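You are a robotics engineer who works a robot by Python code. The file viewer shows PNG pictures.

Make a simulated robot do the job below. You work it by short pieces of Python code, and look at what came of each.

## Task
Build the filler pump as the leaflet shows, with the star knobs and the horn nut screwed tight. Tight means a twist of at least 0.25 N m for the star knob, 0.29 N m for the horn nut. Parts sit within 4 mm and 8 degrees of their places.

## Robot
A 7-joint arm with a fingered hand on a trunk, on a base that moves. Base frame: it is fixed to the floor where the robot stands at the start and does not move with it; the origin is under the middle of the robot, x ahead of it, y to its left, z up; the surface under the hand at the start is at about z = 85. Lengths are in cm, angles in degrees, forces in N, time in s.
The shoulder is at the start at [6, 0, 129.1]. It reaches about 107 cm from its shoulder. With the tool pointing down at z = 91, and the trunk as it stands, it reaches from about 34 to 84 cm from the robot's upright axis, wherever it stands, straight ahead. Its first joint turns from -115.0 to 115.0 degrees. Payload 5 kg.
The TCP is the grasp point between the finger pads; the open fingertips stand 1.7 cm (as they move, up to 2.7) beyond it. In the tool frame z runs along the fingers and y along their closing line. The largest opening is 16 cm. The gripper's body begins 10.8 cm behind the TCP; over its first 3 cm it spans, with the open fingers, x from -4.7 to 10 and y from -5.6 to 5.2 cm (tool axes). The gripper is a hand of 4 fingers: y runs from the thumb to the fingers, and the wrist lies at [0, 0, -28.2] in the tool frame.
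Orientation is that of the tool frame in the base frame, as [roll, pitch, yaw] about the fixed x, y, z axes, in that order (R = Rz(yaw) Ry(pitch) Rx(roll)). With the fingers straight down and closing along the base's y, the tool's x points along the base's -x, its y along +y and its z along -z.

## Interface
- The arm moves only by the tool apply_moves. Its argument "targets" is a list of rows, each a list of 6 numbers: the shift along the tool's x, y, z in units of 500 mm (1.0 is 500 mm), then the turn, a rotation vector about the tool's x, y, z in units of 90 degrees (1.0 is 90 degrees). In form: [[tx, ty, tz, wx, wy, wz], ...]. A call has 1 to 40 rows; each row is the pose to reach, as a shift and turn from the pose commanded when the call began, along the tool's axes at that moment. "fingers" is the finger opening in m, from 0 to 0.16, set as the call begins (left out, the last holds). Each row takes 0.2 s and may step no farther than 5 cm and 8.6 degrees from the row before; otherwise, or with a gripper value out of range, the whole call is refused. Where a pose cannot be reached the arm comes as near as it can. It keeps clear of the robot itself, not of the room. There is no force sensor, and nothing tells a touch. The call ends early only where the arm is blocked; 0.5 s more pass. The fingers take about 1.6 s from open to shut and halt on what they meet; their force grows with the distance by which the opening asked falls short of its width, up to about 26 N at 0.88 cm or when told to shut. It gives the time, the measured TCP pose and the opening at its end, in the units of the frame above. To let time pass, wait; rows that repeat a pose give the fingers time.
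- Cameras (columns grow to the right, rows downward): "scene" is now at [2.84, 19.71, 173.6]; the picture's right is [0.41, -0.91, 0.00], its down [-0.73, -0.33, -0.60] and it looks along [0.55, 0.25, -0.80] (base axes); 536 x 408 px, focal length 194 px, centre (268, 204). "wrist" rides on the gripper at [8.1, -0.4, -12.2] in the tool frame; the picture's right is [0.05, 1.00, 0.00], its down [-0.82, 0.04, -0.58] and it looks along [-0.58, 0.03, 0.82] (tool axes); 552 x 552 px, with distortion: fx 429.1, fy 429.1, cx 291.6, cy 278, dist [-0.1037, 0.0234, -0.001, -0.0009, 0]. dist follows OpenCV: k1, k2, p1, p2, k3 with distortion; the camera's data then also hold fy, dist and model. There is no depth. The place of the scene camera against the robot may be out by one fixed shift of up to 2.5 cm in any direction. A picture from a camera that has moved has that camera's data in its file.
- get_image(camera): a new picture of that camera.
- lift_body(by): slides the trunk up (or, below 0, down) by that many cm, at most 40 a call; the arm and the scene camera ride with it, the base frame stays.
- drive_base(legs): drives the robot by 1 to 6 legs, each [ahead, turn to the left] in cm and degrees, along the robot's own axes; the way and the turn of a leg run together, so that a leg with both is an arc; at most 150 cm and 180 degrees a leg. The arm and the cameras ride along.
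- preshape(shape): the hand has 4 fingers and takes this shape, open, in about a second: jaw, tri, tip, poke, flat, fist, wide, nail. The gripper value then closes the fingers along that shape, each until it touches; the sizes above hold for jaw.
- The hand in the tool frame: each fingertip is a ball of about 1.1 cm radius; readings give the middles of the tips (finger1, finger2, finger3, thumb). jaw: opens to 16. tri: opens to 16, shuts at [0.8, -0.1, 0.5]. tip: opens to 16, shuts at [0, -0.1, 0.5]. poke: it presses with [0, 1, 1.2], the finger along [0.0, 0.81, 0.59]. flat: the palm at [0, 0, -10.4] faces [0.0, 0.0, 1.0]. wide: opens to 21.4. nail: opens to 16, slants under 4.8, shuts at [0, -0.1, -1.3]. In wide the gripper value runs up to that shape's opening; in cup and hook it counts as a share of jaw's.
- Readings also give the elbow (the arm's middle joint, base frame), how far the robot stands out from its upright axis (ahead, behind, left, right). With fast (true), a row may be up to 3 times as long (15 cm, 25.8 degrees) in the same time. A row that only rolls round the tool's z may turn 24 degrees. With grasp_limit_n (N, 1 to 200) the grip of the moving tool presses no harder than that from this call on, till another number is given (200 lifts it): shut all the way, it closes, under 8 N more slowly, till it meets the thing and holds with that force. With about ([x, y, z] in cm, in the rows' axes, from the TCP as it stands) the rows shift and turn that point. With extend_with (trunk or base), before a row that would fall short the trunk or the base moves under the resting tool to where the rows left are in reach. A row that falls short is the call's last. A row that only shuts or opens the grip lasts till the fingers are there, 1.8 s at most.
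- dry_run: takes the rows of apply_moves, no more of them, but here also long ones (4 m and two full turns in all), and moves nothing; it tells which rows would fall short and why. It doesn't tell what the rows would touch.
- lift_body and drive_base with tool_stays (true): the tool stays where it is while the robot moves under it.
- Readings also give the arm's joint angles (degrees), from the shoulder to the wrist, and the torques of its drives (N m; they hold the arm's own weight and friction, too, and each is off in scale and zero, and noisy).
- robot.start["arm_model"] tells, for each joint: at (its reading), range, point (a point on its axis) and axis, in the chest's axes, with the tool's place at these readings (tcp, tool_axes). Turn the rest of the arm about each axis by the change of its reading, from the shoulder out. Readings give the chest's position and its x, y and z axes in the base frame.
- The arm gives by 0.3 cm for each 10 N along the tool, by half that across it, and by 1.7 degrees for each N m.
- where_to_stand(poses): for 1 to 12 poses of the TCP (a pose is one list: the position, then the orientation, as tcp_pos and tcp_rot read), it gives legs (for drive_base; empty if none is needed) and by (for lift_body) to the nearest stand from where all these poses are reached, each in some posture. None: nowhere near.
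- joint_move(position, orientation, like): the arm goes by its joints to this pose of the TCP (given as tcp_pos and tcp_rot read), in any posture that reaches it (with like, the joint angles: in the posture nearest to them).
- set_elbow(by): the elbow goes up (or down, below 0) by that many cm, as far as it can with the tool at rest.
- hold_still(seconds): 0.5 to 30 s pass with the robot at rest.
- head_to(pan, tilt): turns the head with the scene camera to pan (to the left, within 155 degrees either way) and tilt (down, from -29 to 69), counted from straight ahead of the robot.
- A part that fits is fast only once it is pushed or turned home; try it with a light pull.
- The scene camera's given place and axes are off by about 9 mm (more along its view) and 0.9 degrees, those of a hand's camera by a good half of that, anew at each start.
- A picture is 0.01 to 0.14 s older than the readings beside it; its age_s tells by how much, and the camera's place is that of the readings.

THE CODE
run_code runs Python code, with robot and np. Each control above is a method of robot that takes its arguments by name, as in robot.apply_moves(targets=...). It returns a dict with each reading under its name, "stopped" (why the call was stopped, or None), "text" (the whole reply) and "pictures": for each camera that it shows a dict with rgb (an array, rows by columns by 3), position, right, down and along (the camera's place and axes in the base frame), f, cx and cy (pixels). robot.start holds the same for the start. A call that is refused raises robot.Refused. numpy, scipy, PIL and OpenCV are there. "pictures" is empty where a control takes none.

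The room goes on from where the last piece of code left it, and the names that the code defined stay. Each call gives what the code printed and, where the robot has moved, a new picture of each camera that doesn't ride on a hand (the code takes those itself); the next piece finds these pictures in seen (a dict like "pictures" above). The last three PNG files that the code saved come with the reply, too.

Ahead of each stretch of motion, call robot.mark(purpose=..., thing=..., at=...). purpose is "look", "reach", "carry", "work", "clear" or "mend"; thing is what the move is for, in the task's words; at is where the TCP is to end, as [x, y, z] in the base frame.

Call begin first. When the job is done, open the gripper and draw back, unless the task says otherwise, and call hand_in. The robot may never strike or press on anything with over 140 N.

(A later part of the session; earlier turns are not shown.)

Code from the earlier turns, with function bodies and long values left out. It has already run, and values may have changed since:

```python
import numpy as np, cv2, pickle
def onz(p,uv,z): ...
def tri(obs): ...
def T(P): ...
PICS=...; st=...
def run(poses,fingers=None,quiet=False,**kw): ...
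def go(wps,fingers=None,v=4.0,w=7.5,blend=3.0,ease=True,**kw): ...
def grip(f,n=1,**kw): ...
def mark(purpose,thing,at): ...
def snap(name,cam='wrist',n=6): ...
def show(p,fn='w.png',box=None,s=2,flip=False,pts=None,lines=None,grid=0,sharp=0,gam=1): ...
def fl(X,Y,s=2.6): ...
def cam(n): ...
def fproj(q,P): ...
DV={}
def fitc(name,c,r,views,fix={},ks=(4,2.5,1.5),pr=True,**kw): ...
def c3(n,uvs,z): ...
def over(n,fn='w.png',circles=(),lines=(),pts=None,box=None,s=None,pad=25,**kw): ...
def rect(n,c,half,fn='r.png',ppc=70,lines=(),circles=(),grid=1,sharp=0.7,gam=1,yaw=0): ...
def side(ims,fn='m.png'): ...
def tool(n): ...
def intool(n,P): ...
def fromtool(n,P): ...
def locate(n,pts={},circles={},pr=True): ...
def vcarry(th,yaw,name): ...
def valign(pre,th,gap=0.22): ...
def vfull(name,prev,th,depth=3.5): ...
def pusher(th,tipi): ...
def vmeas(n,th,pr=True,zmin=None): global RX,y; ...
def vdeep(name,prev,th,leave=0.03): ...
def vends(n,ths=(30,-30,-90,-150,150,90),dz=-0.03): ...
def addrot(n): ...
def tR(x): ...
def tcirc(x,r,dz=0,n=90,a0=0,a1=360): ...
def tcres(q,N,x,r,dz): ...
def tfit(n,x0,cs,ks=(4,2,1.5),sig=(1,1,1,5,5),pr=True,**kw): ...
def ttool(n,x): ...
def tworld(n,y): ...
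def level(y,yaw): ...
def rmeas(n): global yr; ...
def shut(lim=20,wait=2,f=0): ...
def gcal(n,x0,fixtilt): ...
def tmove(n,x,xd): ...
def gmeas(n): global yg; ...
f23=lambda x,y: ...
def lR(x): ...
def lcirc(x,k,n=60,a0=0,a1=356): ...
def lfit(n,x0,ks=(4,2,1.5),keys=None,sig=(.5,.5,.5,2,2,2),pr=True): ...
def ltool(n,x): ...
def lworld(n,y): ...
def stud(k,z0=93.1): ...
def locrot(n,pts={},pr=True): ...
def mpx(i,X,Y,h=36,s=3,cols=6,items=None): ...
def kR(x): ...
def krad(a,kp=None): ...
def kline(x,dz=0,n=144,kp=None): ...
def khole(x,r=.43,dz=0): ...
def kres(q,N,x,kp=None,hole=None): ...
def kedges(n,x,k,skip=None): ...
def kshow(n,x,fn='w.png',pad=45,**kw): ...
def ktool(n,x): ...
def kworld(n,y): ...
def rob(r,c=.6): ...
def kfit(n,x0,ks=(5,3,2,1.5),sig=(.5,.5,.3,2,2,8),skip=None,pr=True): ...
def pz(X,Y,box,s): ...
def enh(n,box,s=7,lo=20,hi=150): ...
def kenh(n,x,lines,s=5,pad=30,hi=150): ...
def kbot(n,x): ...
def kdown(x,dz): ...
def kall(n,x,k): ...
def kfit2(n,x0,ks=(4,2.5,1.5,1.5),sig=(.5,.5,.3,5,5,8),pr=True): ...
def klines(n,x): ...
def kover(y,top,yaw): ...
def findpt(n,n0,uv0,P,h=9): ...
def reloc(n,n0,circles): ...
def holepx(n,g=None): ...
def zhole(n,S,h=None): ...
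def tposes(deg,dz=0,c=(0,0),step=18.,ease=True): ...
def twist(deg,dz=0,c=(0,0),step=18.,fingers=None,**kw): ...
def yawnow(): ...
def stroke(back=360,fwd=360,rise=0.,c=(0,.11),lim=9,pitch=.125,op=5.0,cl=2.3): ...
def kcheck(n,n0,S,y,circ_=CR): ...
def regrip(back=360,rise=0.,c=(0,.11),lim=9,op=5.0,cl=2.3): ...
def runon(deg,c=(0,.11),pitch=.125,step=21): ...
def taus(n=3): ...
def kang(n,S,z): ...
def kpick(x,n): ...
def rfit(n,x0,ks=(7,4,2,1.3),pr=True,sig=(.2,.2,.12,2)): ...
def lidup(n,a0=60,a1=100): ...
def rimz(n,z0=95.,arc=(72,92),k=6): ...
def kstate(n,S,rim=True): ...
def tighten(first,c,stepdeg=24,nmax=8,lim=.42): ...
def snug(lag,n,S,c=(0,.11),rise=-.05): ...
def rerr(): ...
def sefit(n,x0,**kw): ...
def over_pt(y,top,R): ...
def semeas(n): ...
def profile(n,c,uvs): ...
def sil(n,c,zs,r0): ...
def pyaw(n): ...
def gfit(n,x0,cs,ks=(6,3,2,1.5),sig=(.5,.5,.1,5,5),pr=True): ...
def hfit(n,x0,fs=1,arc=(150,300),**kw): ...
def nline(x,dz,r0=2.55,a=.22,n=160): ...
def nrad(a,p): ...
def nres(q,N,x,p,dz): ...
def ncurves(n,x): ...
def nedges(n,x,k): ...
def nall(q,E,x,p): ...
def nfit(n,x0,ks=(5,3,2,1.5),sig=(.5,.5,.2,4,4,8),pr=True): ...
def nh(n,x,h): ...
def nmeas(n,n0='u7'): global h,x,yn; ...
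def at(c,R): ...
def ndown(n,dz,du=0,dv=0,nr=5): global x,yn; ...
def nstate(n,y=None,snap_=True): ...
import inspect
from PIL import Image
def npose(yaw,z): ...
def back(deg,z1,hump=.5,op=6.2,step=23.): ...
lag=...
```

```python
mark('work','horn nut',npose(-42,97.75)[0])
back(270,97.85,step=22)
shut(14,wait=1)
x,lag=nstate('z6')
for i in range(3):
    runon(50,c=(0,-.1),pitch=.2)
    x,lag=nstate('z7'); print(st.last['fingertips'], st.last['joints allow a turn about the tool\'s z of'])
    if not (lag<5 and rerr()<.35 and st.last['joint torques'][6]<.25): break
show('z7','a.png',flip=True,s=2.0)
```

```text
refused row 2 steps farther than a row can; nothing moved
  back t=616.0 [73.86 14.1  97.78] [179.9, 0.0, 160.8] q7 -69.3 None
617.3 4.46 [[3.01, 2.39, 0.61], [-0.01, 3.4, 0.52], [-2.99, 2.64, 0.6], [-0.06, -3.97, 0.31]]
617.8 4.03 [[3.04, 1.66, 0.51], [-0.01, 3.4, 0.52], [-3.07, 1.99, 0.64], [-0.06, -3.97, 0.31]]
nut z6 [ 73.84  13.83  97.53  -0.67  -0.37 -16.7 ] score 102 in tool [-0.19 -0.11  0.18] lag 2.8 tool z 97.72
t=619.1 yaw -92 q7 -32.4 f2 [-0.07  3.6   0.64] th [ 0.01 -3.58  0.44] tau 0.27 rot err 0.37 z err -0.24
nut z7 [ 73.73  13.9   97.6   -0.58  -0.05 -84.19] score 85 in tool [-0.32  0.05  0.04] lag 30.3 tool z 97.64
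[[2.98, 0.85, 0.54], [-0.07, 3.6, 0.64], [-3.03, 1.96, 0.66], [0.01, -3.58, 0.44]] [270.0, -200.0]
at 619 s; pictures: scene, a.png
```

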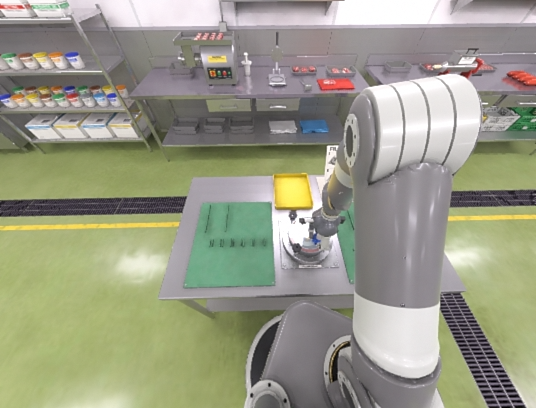

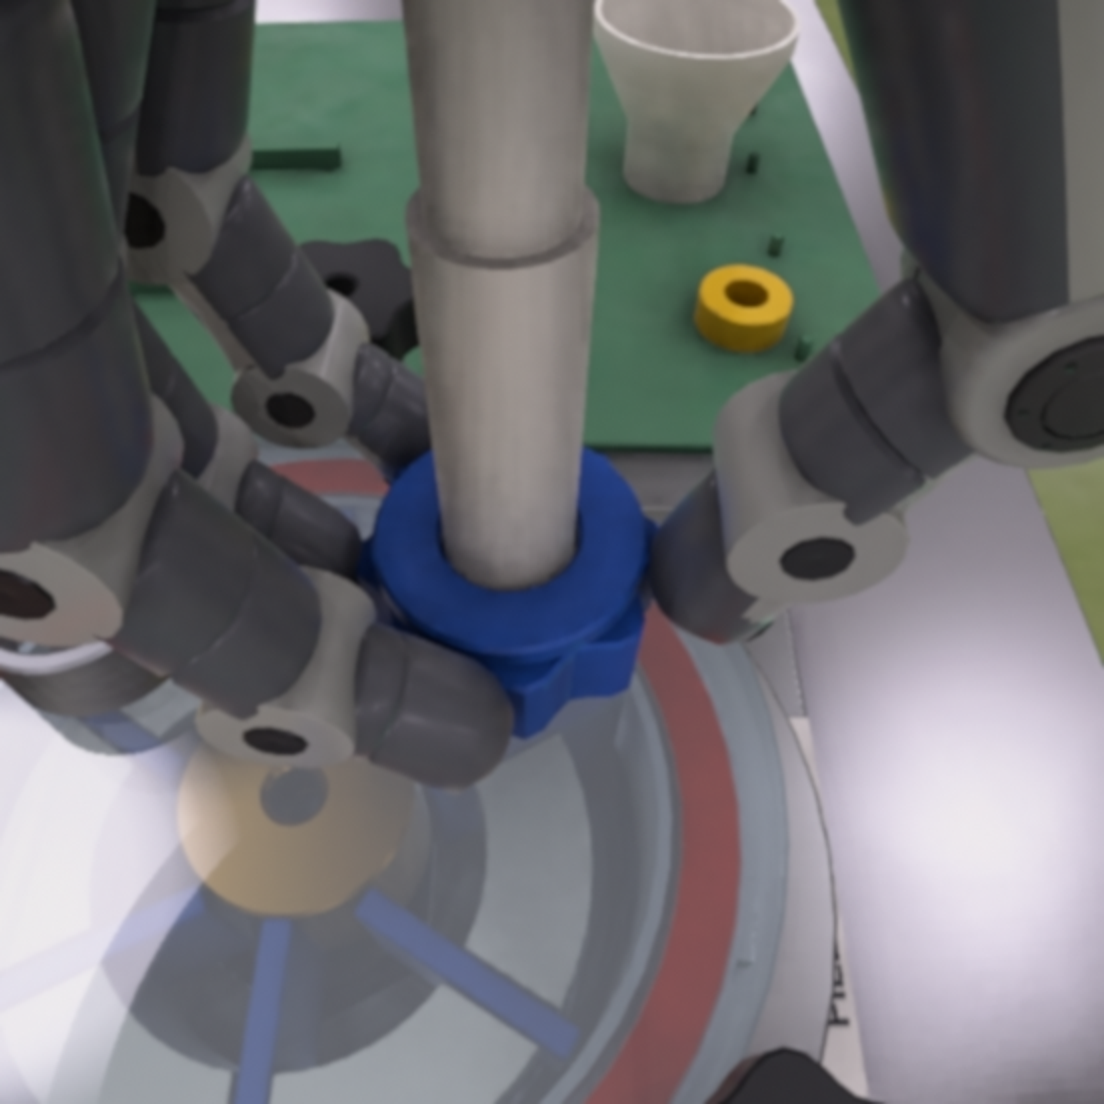

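```python
mark('work','horn nut',st.p+[0,0,-.2])
r=grip(0,n=1,grasp_limit_n=200,quiet=True); print(r['fingertips'],r['joint torques'][6],rerr())
for i in range(3):
    r=twist(7,-.08,(0,-.1),quiet=True); print(r['fingertips'],'z err %.2f'%(r['tcp_pos'][2]-st.p[2]),r['joint torques'])
    t=taus(1)
    x,lag=nstate('z8')
    if rerr()>.9 and t>.5: break
show('z8','a.png',flip=True,s=2.0)
```

```text
[[2.98, 0.77, 0.39], [-0.07, 3.6, 0.64], [-3.01, 2.05, 0.61], [0.06, -3.41, 0.4]] 0.15 0.27245239170396823
[[2.97, 0.64, 0.45], [0.01, 3.47, 0.56], [-3.01, 2.05, 0.61], [0.06, -3.41, 0.4]] z err -0.19 [3.26, -20.57, -5.57, -6.3, 0.2, -0.21, 0.6]
tau7 [0.69] mean 0.69 rot err [0.77]
nut z8 [ 73.75  13.82  97.59  -0.38  -0.74 -84.13] score 81 in tool [-0.35  0.06  0.  ] lag -7.7 tool z 97.59
[[3.03, 0.32, 0.41], [0.01, 3.47, 0.56], [-3.04, 2.09, 0.63], [0.06, -3.41, 0.4]] z err -0.01 [3.96, -20.83, -6.65, -5.99, 0.33, -0.22, 0.93]
tau7 [0.97] mean 0.97 rot err [1.67]
nut z8 [ 73.78  13.84  97.56  -0.72  -0.46 -86.12] score 74 in tool [-0.4   0.09  0.01] lag -2.7 tool z 97.57
at 622 s; pictures: scene, a.png
```

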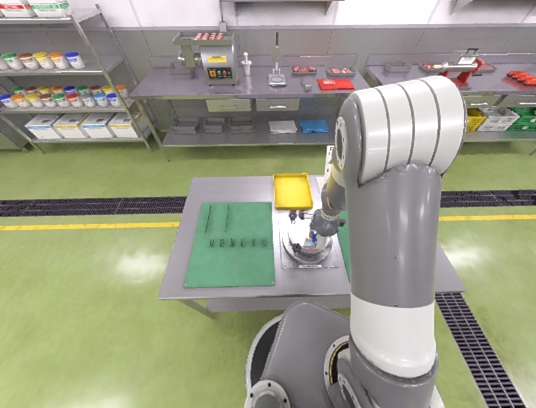

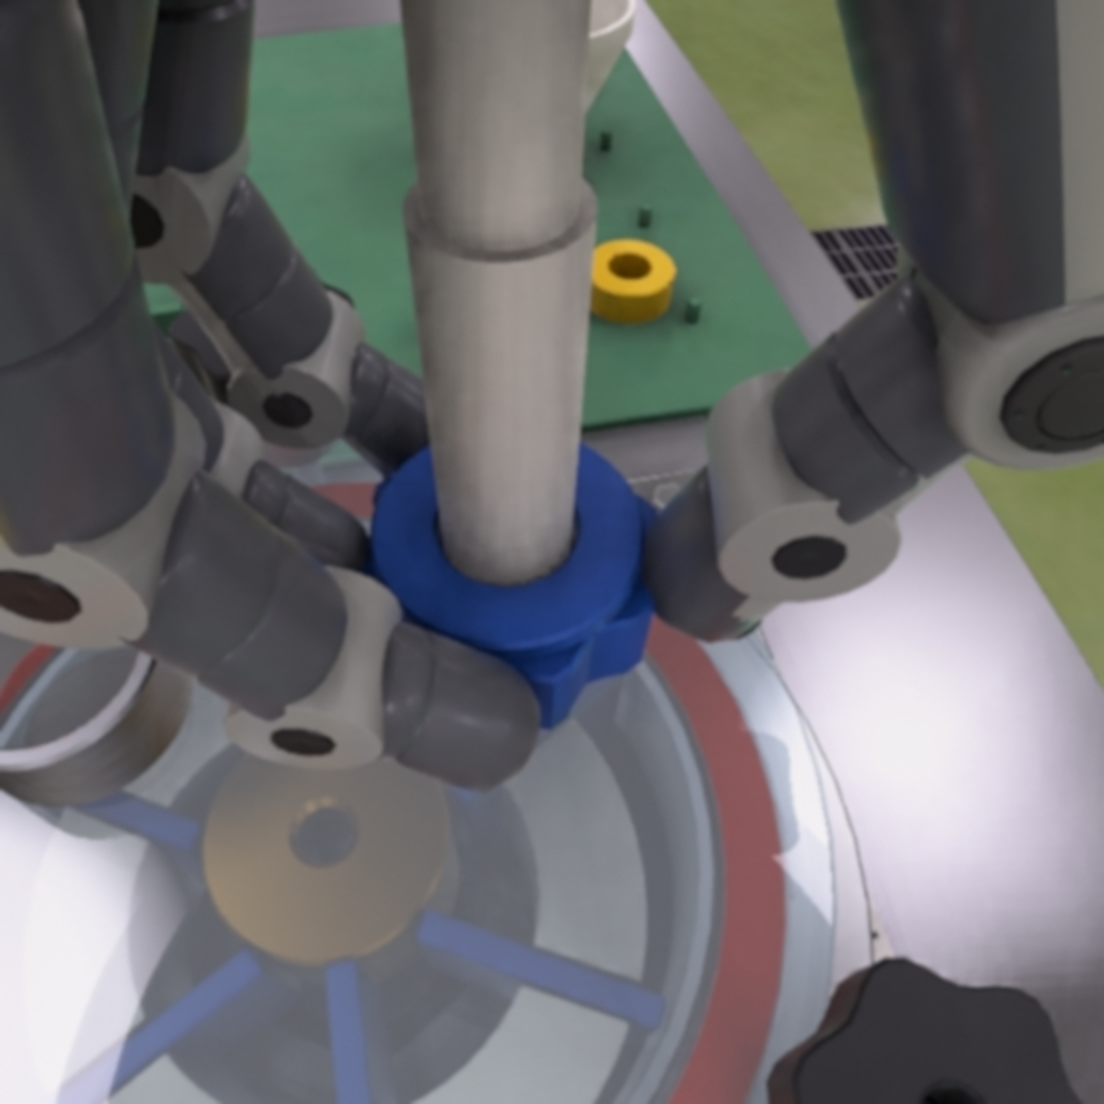

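```python
print(list(PICS.keys()))
for n in PICS:
    try:
        c=cam(n)
    except Exception as e:
        print(n,e); continue
print(type(c), c if not isinstance(c,dict) else c.keys())
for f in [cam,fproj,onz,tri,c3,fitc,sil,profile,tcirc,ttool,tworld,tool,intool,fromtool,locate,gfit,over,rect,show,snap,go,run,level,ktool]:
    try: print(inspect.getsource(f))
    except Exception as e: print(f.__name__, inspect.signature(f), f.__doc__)
import os; print(os.listdir('.'))
```

```text
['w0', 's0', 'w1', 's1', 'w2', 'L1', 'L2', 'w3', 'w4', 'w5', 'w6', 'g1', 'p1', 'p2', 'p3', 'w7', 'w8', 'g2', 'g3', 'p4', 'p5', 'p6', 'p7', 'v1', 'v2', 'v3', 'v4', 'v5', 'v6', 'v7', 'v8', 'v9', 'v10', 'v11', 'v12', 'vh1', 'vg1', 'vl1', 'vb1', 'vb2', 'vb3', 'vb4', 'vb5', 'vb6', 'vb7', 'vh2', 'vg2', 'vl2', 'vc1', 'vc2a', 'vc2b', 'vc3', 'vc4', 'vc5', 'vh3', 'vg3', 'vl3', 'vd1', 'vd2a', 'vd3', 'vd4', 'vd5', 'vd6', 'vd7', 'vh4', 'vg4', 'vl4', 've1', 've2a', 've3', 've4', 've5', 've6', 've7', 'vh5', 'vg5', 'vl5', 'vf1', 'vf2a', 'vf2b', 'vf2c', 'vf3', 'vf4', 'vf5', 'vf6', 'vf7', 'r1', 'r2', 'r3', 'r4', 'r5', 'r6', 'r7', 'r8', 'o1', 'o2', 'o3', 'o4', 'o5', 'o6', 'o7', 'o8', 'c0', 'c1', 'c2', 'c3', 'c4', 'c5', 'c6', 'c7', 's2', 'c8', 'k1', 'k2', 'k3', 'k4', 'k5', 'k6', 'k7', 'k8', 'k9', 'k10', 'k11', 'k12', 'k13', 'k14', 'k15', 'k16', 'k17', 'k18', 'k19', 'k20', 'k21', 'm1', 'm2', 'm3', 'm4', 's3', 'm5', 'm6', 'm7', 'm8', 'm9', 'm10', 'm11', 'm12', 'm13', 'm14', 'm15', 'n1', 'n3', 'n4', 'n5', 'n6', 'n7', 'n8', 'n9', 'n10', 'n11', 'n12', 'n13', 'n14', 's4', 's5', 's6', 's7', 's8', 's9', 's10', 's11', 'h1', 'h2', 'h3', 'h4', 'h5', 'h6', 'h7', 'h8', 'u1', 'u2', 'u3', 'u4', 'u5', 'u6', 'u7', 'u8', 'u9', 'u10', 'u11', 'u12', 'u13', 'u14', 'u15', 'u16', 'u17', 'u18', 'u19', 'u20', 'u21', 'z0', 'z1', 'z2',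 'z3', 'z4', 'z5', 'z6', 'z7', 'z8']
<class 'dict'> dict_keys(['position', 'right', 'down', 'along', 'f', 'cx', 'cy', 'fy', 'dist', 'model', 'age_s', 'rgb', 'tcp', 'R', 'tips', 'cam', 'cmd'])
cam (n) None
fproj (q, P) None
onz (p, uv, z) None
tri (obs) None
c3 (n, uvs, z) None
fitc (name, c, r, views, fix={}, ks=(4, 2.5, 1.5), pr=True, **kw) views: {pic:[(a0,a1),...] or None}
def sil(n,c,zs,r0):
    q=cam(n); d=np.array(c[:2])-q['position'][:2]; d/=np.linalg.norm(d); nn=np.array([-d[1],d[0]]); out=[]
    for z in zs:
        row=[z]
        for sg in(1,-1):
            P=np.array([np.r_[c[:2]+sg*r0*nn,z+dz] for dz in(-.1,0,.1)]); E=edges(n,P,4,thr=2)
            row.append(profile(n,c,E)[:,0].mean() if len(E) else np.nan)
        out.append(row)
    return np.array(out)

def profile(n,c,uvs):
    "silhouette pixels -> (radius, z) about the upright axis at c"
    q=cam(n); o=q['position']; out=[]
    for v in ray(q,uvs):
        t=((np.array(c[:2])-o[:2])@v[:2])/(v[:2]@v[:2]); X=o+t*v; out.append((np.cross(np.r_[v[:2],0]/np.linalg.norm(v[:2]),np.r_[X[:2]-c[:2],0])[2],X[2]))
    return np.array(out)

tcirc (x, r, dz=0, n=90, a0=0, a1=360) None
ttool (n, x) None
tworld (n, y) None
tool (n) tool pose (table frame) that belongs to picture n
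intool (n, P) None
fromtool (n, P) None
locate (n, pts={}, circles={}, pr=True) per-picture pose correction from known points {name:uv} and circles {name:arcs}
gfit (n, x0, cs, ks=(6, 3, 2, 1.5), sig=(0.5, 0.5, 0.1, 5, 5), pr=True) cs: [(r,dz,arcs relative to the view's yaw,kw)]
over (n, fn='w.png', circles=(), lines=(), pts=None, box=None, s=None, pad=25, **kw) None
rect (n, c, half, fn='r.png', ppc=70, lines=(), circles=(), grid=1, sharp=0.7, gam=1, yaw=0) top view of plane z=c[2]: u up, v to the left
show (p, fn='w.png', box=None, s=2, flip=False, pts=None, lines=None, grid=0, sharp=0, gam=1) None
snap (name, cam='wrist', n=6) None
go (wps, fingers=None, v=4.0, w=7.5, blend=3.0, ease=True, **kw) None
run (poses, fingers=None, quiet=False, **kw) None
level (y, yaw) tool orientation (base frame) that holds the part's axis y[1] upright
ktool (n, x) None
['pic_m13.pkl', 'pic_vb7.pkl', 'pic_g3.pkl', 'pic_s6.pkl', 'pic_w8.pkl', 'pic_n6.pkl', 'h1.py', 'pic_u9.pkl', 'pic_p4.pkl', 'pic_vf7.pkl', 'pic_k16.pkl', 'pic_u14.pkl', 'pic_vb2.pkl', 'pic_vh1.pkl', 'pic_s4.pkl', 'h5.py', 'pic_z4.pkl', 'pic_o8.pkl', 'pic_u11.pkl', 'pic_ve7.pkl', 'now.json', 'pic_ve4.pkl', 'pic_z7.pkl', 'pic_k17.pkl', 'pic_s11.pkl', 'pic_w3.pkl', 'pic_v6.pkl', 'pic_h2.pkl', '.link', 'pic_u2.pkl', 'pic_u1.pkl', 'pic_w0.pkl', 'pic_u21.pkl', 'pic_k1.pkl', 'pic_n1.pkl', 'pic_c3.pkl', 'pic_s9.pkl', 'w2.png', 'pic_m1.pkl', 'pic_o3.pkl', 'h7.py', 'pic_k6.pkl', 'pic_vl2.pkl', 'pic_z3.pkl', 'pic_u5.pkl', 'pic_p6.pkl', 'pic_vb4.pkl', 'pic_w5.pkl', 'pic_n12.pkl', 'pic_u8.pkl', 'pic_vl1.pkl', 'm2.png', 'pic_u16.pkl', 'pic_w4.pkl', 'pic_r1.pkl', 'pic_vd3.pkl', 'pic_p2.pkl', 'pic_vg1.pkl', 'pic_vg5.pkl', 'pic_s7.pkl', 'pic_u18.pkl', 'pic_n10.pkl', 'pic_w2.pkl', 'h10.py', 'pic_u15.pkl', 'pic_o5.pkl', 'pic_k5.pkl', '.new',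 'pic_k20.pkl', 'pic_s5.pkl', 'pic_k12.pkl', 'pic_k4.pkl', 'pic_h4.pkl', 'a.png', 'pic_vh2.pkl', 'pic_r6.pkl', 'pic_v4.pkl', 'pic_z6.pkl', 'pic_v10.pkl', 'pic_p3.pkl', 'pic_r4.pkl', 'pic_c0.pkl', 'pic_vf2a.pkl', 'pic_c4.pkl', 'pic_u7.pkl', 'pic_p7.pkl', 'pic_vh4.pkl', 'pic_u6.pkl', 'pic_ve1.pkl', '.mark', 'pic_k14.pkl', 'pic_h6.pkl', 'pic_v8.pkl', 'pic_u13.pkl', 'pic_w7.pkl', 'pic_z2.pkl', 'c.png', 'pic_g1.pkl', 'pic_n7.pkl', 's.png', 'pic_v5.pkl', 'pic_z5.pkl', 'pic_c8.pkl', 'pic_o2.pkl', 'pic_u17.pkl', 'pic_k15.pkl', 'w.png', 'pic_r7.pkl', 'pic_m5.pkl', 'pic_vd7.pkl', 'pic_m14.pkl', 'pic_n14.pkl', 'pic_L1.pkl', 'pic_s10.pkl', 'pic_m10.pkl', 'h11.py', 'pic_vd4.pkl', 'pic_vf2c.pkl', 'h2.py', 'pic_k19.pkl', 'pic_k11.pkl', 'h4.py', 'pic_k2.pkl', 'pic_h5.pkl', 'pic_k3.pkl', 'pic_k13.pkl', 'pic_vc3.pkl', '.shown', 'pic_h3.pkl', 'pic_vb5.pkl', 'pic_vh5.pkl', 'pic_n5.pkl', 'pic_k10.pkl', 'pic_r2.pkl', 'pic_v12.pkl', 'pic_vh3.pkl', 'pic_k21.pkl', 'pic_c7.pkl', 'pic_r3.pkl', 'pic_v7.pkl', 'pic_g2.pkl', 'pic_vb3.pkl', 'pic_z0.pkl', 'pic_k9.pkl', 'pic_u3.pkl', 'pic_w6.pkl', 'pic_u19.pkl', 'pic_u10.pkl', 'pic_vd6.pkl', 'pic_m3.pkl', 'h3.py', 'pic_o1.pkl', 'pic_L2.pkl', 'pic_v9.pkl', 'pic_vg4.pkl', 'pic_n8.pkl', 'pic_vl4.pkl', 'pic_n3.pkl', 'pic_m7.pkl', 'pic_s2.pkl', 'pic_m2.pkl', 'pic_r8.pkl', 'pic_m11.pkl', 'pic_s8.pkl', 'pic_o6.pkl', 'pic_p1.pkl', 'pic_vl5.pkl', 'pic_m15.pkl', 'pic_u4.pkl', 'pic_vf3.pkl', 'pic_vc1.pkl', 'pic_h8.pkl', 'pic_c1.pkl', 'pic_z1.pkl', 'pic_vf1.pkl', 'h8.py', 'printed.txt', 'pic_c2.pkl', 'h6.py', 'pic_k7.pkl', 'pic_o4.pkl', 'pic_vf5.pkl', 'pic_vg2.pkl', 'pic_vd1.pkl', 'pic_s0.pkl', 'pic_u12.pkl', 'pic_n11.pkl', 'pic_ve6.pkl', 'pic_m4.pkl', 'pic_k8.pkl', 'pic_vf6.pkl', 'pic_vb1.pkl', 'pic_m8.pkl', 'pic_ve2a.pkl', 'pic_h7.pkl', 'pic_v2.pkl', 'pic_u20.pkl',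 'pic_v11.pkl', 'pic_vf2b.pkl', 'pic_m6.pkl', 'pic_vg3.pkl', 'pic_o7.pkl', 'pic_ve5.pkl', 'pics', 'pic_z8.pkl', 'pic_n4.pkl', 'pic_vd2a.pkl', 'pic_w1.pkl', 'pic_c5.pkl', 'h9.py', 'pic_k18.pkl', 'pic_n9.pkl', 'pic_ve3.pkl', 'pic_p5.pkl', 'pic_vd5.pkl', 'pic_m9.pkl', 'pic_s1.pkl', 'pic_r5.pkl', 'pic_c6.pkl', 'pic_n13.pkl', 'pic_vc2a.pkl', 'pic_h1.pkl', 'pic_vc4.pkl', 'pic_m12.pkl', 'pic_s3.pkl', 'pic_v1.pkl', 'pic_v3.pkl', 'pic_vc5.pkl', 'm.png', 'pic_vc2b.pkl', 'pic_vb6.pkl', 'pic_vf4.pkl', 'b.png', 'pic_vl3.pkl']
at 622 s; pictures: none, as the robot has not moved
```

```python
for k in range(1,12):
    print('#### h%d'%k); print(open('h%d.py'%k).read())
show('L1','a.png',flip=True,s=2.4); show('L2','b.png',flip=True,s=2.4)
```

```text
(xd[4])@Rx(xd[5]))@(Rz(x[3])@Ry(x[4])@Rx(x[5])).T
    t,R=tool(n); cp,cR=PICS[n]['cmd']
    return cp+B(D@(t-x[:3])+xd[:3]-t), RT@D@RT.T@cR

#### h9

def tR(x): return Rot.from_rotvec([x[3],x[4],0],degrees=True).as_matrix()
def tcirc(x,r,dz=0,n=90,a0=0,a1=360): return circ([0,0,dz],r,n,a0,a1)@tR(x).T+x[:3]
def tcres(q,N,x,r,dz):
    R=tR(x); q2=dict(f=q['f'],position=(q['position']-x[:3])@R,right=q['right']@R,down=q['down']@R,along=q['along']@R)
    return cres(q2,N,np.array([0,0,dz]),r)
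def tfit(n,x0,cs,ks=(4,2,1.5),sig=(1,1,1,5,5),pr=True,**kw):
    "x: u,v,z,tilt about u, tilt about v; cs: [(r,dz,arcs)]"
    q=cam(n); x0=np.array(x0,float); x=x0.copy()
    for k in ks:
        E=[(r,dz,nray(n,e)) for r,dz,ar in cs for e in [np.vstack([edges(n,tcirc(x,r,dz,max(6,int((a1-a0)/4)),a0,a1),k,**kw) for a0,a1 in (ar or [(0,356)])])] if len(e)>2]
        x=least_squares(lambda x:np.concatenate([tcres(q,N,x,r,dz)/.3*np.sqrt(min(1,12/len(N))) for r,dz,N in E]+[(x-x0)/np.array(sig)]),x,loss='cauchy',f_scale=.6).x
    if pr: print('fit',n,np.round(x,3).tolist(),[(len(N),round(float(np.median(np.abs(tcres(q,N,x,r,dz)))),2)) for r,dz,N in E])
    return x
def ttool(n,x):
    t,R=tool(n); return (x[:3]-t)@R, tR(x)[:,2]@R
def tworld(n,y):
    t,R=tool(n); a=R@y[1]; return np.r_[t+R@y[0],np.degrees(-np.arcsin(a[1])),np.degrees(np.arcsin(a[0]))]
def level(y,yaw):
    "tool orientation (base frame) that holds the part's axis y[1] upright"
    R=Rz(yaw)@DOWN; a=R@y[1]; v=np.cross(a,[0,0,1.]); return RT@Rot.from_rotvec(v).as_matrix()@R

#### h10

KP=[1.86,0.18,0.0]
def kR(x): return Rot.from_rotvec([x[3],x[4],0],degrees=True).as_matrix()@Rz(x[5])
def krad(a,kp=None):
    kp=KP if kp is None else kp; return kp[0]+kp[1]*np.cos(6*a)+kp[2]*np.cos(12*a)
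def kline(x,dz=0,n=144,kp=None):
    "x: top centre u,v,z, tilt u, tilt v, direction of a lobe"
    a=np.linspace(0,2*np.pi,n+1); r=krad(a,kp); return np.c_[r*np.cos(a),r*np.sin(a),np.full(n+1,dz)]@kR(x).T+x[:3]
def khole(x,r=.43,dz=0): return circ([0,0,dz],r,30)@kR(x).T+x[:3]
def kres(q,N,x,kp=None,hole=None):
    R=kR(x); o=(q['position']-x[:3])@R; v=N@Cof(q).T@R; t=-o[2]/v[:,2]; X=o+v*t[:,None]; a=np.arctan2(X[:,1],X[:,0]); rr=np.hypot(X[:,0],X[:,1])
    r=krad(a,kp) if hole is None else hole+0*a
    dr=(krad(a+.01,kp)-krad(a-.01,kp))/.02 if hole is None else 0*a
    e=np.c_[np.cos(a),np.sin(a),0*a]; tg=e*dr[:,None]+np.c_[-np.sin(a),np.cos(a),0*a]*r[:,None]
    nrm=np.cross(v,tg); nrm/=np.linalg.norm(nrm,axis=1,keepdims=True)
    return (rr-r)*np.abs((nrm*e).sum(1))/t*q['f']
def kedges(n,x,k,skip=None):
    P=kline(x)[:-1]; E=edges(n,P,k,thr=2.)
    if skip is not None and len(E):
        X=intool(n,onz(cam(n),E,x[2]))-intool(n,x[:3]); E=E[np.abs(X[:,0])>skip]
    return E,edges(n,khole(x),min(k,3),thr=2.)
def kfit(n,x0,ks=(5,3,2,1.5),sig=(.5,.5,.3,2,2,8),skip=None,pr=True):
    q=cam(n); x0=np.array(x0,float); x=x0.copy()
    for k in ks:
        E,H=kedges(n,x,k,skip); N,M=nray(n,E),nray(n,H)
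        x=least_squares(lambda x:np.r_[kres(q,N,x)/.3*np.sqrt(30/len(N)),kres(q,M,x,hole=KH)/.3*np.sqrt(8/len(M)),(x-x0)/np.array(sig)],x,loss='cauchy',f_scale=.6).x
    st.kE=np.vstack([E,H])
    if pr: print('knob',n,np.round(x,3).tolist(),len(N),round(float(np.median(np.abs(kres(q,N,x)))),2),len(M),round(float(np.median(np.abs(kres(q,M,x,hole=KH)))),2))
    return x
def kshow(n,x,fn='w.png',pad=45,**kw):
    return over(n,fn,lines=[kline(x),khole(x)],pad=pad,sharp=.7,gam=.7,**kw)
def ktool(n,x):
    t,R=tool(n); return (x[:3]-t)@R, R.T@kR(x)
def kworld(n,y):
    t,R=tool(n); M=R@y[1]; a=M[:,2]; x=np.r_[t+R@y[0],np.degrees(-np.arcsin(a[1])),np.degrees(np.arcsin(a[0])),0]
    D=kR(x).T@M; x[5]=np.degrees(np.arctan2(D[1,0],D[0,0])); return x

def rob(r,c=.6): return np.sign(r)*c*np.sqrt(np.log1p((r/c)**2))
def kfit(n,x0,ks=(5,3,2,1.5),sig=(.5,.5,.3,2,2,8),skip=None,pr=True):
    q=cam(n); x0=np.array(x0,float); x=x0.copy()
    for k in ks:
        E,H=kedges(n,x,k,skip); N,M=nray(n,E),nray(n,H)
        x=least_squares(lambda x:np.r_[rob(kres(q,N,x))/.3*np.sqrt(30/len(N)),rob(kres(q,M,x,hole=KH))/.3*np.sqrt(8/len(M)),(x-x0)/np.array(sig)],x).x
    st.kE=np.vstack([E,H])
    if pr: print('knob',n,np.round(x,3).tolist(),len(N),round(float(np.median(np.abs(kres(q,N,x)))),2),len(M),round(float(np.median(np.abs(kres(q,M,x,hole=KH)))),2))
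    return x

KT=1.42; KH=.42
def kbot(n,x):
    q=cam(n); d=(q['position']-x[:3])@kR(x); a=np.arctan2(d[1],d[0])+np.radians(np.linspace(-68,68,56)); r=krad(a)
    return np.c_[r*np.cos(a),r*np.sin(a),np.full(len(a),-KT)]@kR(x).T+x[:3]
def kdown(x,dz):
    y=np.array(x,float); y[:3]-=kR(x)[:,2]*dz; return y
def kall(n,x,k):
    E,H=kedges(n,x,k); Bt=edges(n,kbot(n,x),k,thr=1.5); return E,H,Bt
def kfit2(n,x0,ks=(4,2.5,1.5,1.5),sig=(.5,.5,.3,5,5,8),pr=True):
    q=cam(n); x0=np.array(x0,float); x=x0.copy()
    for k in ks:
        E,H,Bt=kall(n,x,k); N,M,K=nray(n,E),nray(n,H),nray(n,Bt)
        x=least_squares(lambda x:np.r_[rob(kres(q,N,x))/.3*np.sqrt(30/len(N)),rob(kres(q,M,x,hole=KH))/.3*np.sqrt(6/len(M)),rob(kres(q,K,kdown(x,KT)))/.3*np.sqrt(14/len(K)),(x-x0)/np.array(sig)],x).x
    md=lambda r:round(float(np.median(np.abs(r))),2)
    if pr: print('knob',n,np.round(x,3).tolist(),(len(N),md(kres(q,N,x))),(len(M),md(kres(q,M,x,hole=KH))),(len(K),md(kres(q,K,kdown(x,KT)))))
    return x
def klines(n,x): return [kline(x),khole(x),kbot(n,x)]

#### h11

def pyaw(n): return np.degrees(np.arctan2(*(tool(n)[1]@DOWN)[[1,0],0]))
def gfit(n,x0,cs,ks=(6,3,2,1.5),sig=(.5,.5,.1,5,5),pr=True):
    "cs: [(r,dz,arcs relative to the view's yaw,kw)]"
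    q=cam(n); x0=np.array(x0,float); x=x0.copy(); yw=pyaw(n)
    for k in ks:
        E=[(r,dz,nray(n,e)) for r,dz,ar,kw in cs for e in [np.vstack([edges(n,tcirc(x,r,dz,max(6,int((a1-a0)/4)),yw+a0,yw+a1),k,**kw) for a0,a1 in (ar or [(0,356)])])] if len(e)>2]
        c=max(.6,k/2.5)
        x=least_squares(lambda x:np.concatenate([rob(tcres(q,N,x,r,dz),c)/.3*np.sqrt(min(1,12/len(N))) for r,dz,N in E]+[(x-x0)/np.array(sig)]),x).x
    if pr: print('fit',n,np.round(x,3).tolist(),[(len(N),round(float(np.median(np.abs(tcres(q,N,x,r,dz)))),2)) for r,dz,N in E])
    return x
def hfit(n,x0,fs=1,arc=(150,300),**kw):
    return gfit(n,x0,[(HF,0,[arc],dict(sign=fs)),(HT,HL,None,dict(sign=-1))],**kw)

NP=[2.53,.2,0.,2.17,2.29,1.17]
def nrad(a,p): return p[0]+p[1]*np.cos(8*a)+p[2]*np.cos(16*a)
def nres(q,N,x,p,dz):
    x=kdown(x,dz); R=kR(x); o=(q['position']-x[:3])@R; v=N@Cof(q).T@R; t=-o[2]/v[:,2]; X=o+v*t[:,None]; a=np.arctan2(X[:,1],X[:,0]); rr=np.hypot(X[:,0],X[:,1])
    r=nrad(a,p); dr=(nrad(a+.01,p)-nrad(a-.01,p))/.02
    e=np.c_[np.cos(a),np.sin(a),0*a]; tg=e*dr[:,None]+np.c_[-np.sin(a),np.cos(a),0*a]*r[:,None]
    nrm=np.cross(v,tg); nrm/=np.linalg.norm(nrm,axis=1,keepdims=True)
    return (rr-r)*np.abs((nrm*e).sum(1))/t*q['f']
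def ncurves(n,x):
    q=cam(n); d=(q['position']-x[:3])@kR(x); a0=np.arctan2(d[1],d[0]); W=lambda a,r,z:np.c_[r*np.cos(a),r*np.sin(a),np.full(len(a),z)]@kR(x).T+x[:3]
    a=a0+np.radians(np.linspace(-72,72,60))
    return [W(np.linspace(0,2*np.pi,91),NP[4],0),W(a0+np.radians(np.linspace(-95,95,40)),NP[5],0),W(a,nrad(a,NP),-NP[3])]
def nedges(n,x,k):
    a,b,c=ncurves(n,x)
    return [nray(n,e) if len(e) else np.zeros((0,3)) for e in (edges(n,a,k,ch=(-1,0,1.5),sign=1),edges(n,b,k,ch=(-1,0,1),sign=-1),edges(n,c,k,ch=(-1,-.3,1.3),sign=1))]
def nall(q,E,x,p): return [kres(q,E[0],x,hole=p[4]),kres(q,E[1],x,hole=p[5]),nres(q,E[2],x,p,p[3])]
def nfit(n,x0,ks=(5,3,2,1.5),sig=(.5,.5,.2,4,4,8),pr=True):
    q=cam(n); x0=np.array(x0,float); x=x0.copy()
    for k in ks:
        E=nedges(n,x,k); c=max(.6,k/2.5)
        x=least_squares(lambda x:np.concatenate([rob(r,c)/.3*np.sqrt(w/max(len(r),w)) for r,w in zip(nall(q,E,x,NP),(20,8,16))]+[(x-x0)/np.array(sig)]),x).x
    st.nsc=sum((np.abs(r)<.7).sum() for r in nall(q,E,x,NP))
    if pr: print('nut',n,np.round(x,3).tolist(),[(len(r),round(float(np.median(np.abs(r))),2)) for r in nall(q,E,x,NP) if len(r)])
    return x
at 622 s; pictures: a.png, b.png
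```

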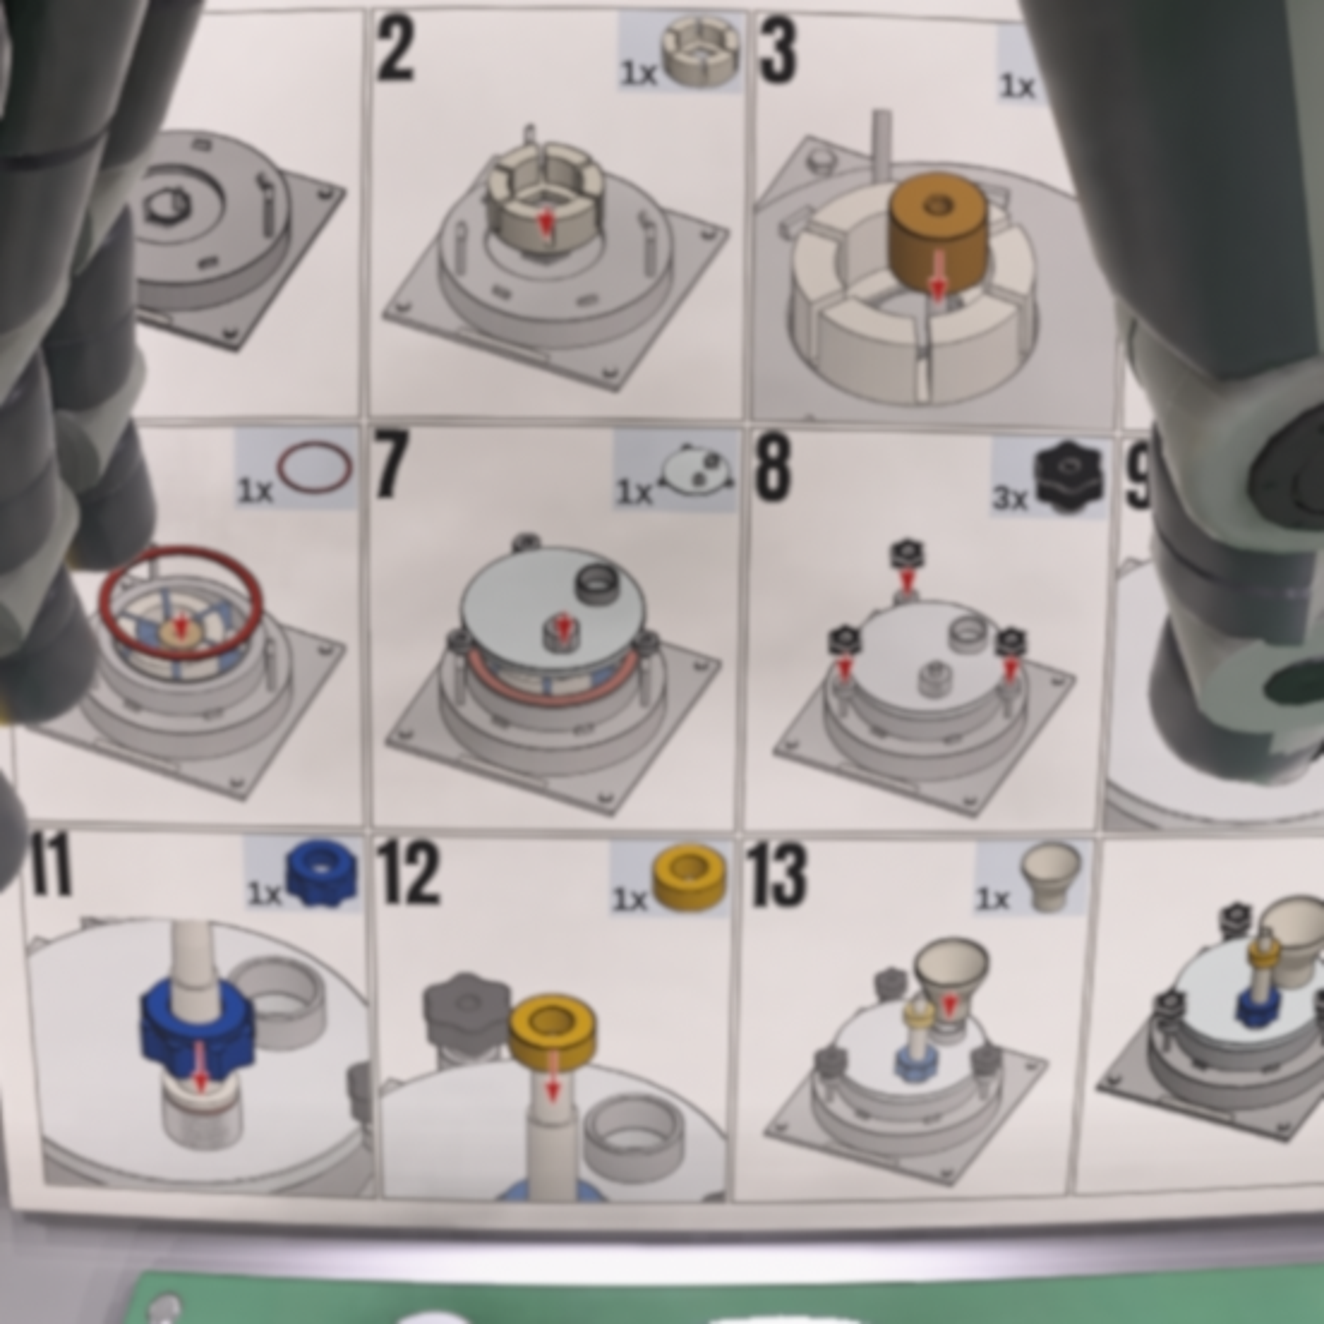

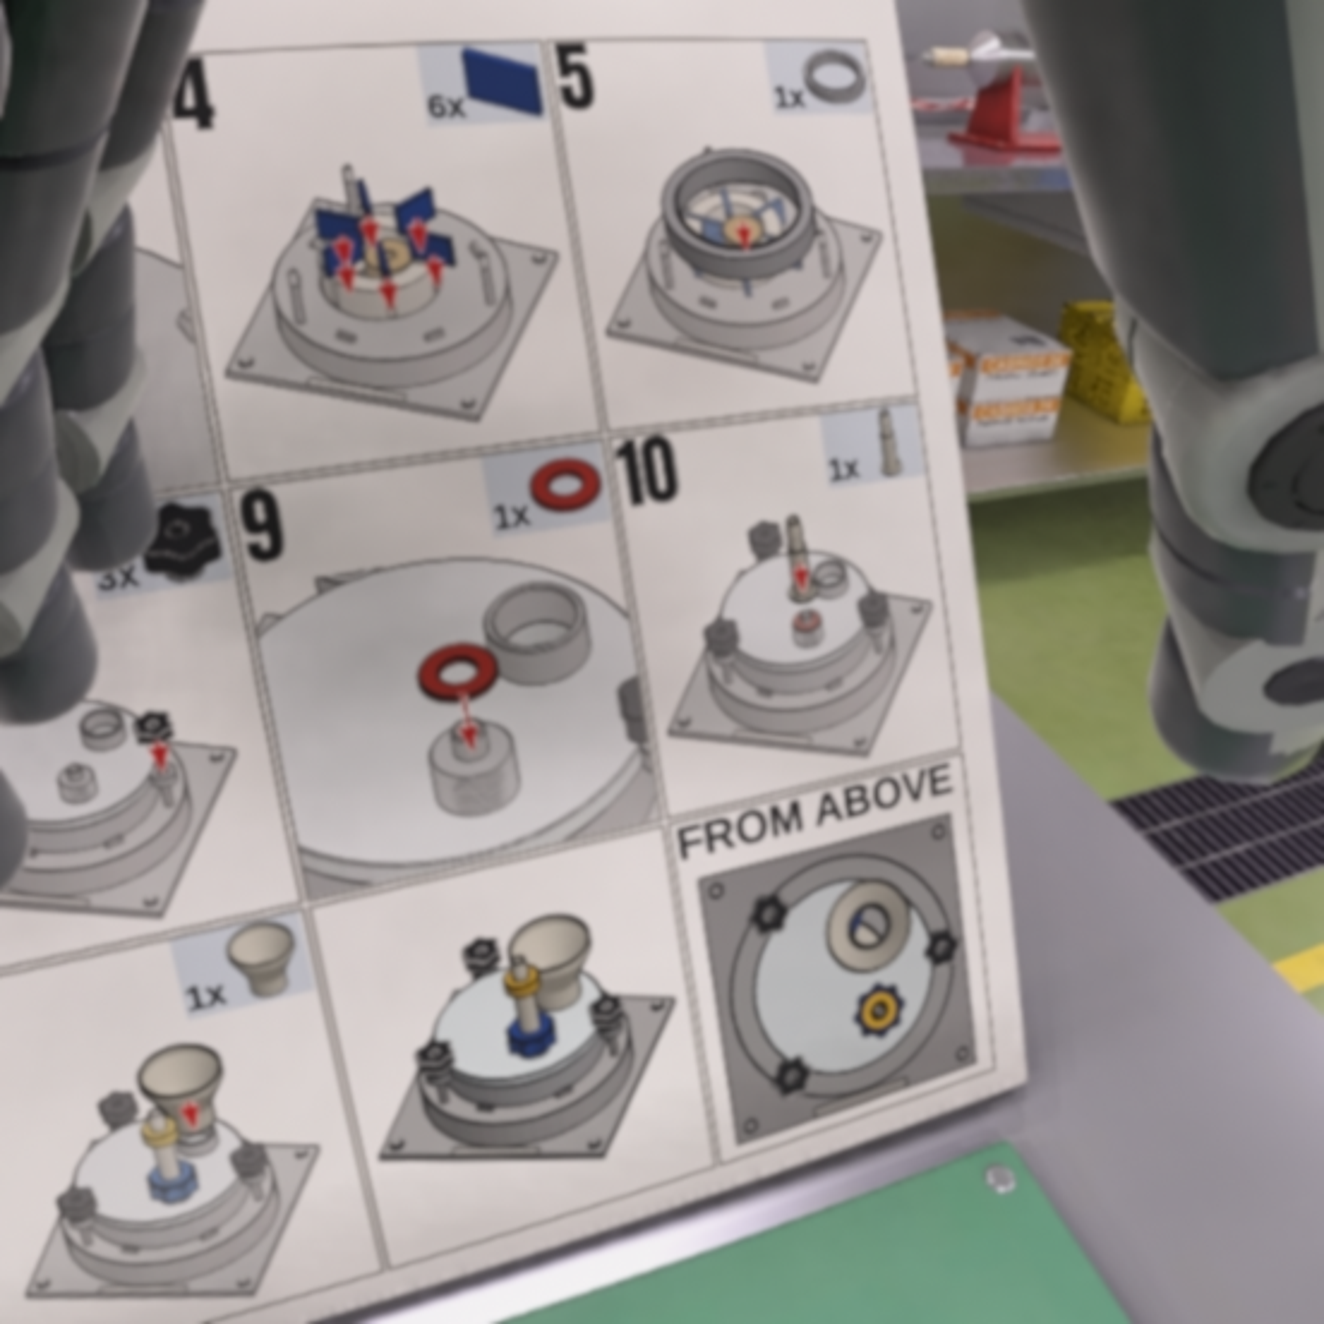

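```python
def vis(P,rad=2):
    out=[]
    for n in PICS:
        try:
            q=cam(n)
        except Exception: continue
        if PICS[n]['rgb'].shape[0]!=552: continue
        d=(np.array(P)-q['position'])
        if d@q['along']<3: continue
        if (d@q['along'])/np.linalg.norm(d)<.75: continue
        uv=fproj(q,np.array([P]))[0]
        if 20<uv[0]<532 and 20<uv[1]<532:
            px=PICS[n]['rgb'][int(uv[1]),int(uv[0])]
            out.append((n,round(np.linalg.norm(d),1),np.round(uv).astype(int).tolist(),px.tolist(),np.round(q['position'],0).tolist()))
    return out
for o in vis([65.6+1.3,-6.4,86.95]): 
    if o[3][0]>o[3][2]+40: print(o)
print()
for o in vis([66.47,-17.55,91]): 
    if min(o[3])>110: print(o)
```

```text
('w0', np.float64(60.6), [82, 277], [144, 142, 84], [47.0, 30.0, 131.0])
('k20', np.float64(32.9), [286, 390], [112, 100, 51], [83.0, 13.0, 108.0])

('c4', np.float64(48.1), [189, 532], [136, 133, 122], [78.0, 25.0, 109.0])
('c8', np.float64(51.5), [201, 458], [173, 168, 160], [78.0, 25.0, 117.0])
('k20', np.float64(38.8), [366, 500], [172, 167, 156], [83.0, 13.0, 108.0])
('u20', np.float64(45.4), [333, 503], [156, 152, 141], [77.0, 22.0, 110.0])
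('z7', np.float64(44.7), [209, 517], [128, 125, 114], [73.0, 23.0, 110.0])
('z8', np.float64(44.9), [286, 523], [135, 130, 124], [75.0, 22.0, 109.0])
at 622 s; pictures: none, as the robot has not moved
```

```python
for n,xy in [('z7',(746,293)),('z8',(629,265)),('z3',(389,273))]:
    uv=fl(*xy,s=2); print(n,uv,[np.round(onz(cam(n),np.array([uv]),z)[0],2) for z in (86.95,87.3)], np.round(cam(n)['position'],1), n in DV)
for o in vis([65.6,-6.4,86.95]): print(o)
```

```text
z7 [178.25 404.75] [np.float64(64.51), np.float64(64.65)] [ 73.4  22.6 109.5] True
z8 [236.75 418.75] [np.float64(64.61), np.float64(64.78)] [ 75.4  22.4 109.4] True
z3 [356.75 414.75] [np.float64(64.54), np.float64(64.76)] [ 79.   20.5 109.6] True
('w0', np.float64(60.2), [76, 270], [146, 105, 25], [47.0, 30.0, 131.0])
('vc1', np.float64(35.1), [107, 385], [53, 50, 51], [77.0, 18.0, 109.0])
('vc2a', np.float64(34.8), [110, 392], [53, 51, 54], [76.0, 19.0, 109.0])
('vc2b', np.float64(34.7), [108, 391], [54, 51, 54], [77.0, 18.0, 109.0])
('vc3', np.float64(34.4), [104, 398], [57, 55, 58], [77.0, 18.0, 108.0])
('vc4', np.float64(32.9), [93, 435], [62, 60, 62], [77.0, 19.0, 105.0])
('vc5', np.float64(32.9), [94, 435], [54, 51, 54], [77.0, 19.0, 105.0])
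('vf1', np.float64(44.0), [135, 469], [46, 46, 48], [77.0, 30.0, 109.0])
('vf2a', np.float64(44.0), [140, 472], [50, 49, 52], [77.0, 30.0, 109.0])
('vf2b', np.float64(44.0), [140, 472], [49, 48, 50], [77.0, 30.0, 109.0])
('vf2c', np.float64(44.1), [138, 473], [51, 50, 52], [77.0, 30.0, 109.0])
('vf3', np.float64(43.7), [136, 479], [47, 46, 49], [77.0, 30.0, 108.0])
('vf4', np.float64(43.0), [134, 485], [50, 49, 51], [77.0, 30.0, 107.0])
('vf5', np.float64(43.0), [134, 486], [90, 87, 73], [77.0, 30.0, 107.0])
('c4', np.float64(40.8), [162, 430], [25, 25, 27], [78.0, 25.0, 109.0])
('c5', np.float64(40.1), [157, 444], [192, 150, 37], [78.0, 25.0, 108.0])
('c6', np.float64(39.0), [153, 466], [168, 128, 26], [78.0, 25.0, 106.0])
('c7', np.float64(39.0), [152, 466], [190, 147, 36], [78.0, 25.0, 106.0])
('c8', np.float64(45.4), [179, 362], [165, 125, 24], [78.0, 25.0, 117.0])
('k19', np.float64(33.1), [406, 375], [65, 63, 67], [85.0, 9.0, 108.0])
('k20', np.float64(33.6), [272, 397], [228, 193, 76], [83.0, 13.0, 108.0])
('k21', np.float64(33.6), [362, 393], [232, 199, 89], [85.0, 11.0, 108.0])
('m13', np.float64(44.5), [383, 477], [201, 164, 49], [73.0, 32.0, 108.0])
('m14', np.float64(44.4), [438, 467], [98, 99, 89], [75.0, 31.0, 108.0])
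('m15', np.float64(44.3), [328, 482], [199, 158, 42], [72.0, 32.0, 108.0])
('s11', np.float64(37.3), [62, 226], [161, 121, 22], [68.0, 17.0, 116.0])
('h1', np.float64(22.6), [158, 99], [157, 120, 28], [67.0, 1.0, 108.0])
('h2', np.float64(18.7), [135, 123], [198, 158, 47], [67.0, 1.0, 104.0])
('h3', np.float64(18.8), [135, 123], [205, 162, 48], [67.0, 1.0, 104.0])
('h4', np.float64(21.2), [158, 104], [206, 164, 52], [67.0, 1.0, 107.0])
('h5', np.float64(39.2), [39, 251], [180, 144, 41], [67.0, 19.0, 117.0])
('h6', np.float64(38.4), [34, 259], [164, 127, 28], [67.0, 19.0, 115.0])
('h7', np.float64(38.2), [31, 261], [177, 134, 28], [67.0, 19.0, 115.0])
('h8', np.float64(45.4), [88, 209], [159, 125, 29], [68.0, 20.0, 124.0])
('u20', np.float64(38.5), [287, 402], [109, 102, 100], [77.0, 22.0, 110.0])
('z3', np.float64(37.6), [368, 410], [236, 196, 70], [79.0, 20.0, 110.0])
('z7', np.float64(37.5), [192, 406], [195, 151, 38], [73.0, 23.0, 110.0])
('z8', np.float64(37.9), [248, 418], [193, 150, 39], [75.0, 22.0, 109.0])
at 622 s; pictures: none, as the robot has not moved
```

```python
for n,xy in [('z7',(746,293)),('z8',(629,265)),('z3',(389,273))]:
    uv=fl(*xy,s=2); print(n,[np.round(onz(cam(n),np.array([uv]),z),2) for z in (86.95,87.3)])
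ims=[]
for n in ['h1','h2','h4','z7','k20','s11']:
    over(n,'t.png',circles=[np.r_[65.0,-6.5,87.,1.9]],pad=45,s=3.2,sharp=.7); ims.append(Image.open('t.png').copy())
side(ims[:3],'a.png'); side(ims[3:],'b.png')
```

```text
z7 [array([64.51, -6.24, 86.95]), array([64.65, -5.8 , 87.3 ])]
z8 [array([64.61, -6.35, 86.95]), array([64.78, -5.9 , 87.3 ])]
z3 [array([64.54, -6.37, 86.95]), array([64.76, -5.95, 87.3 ])]
at 622 s; pictures: t.png, a.png, b.png
```

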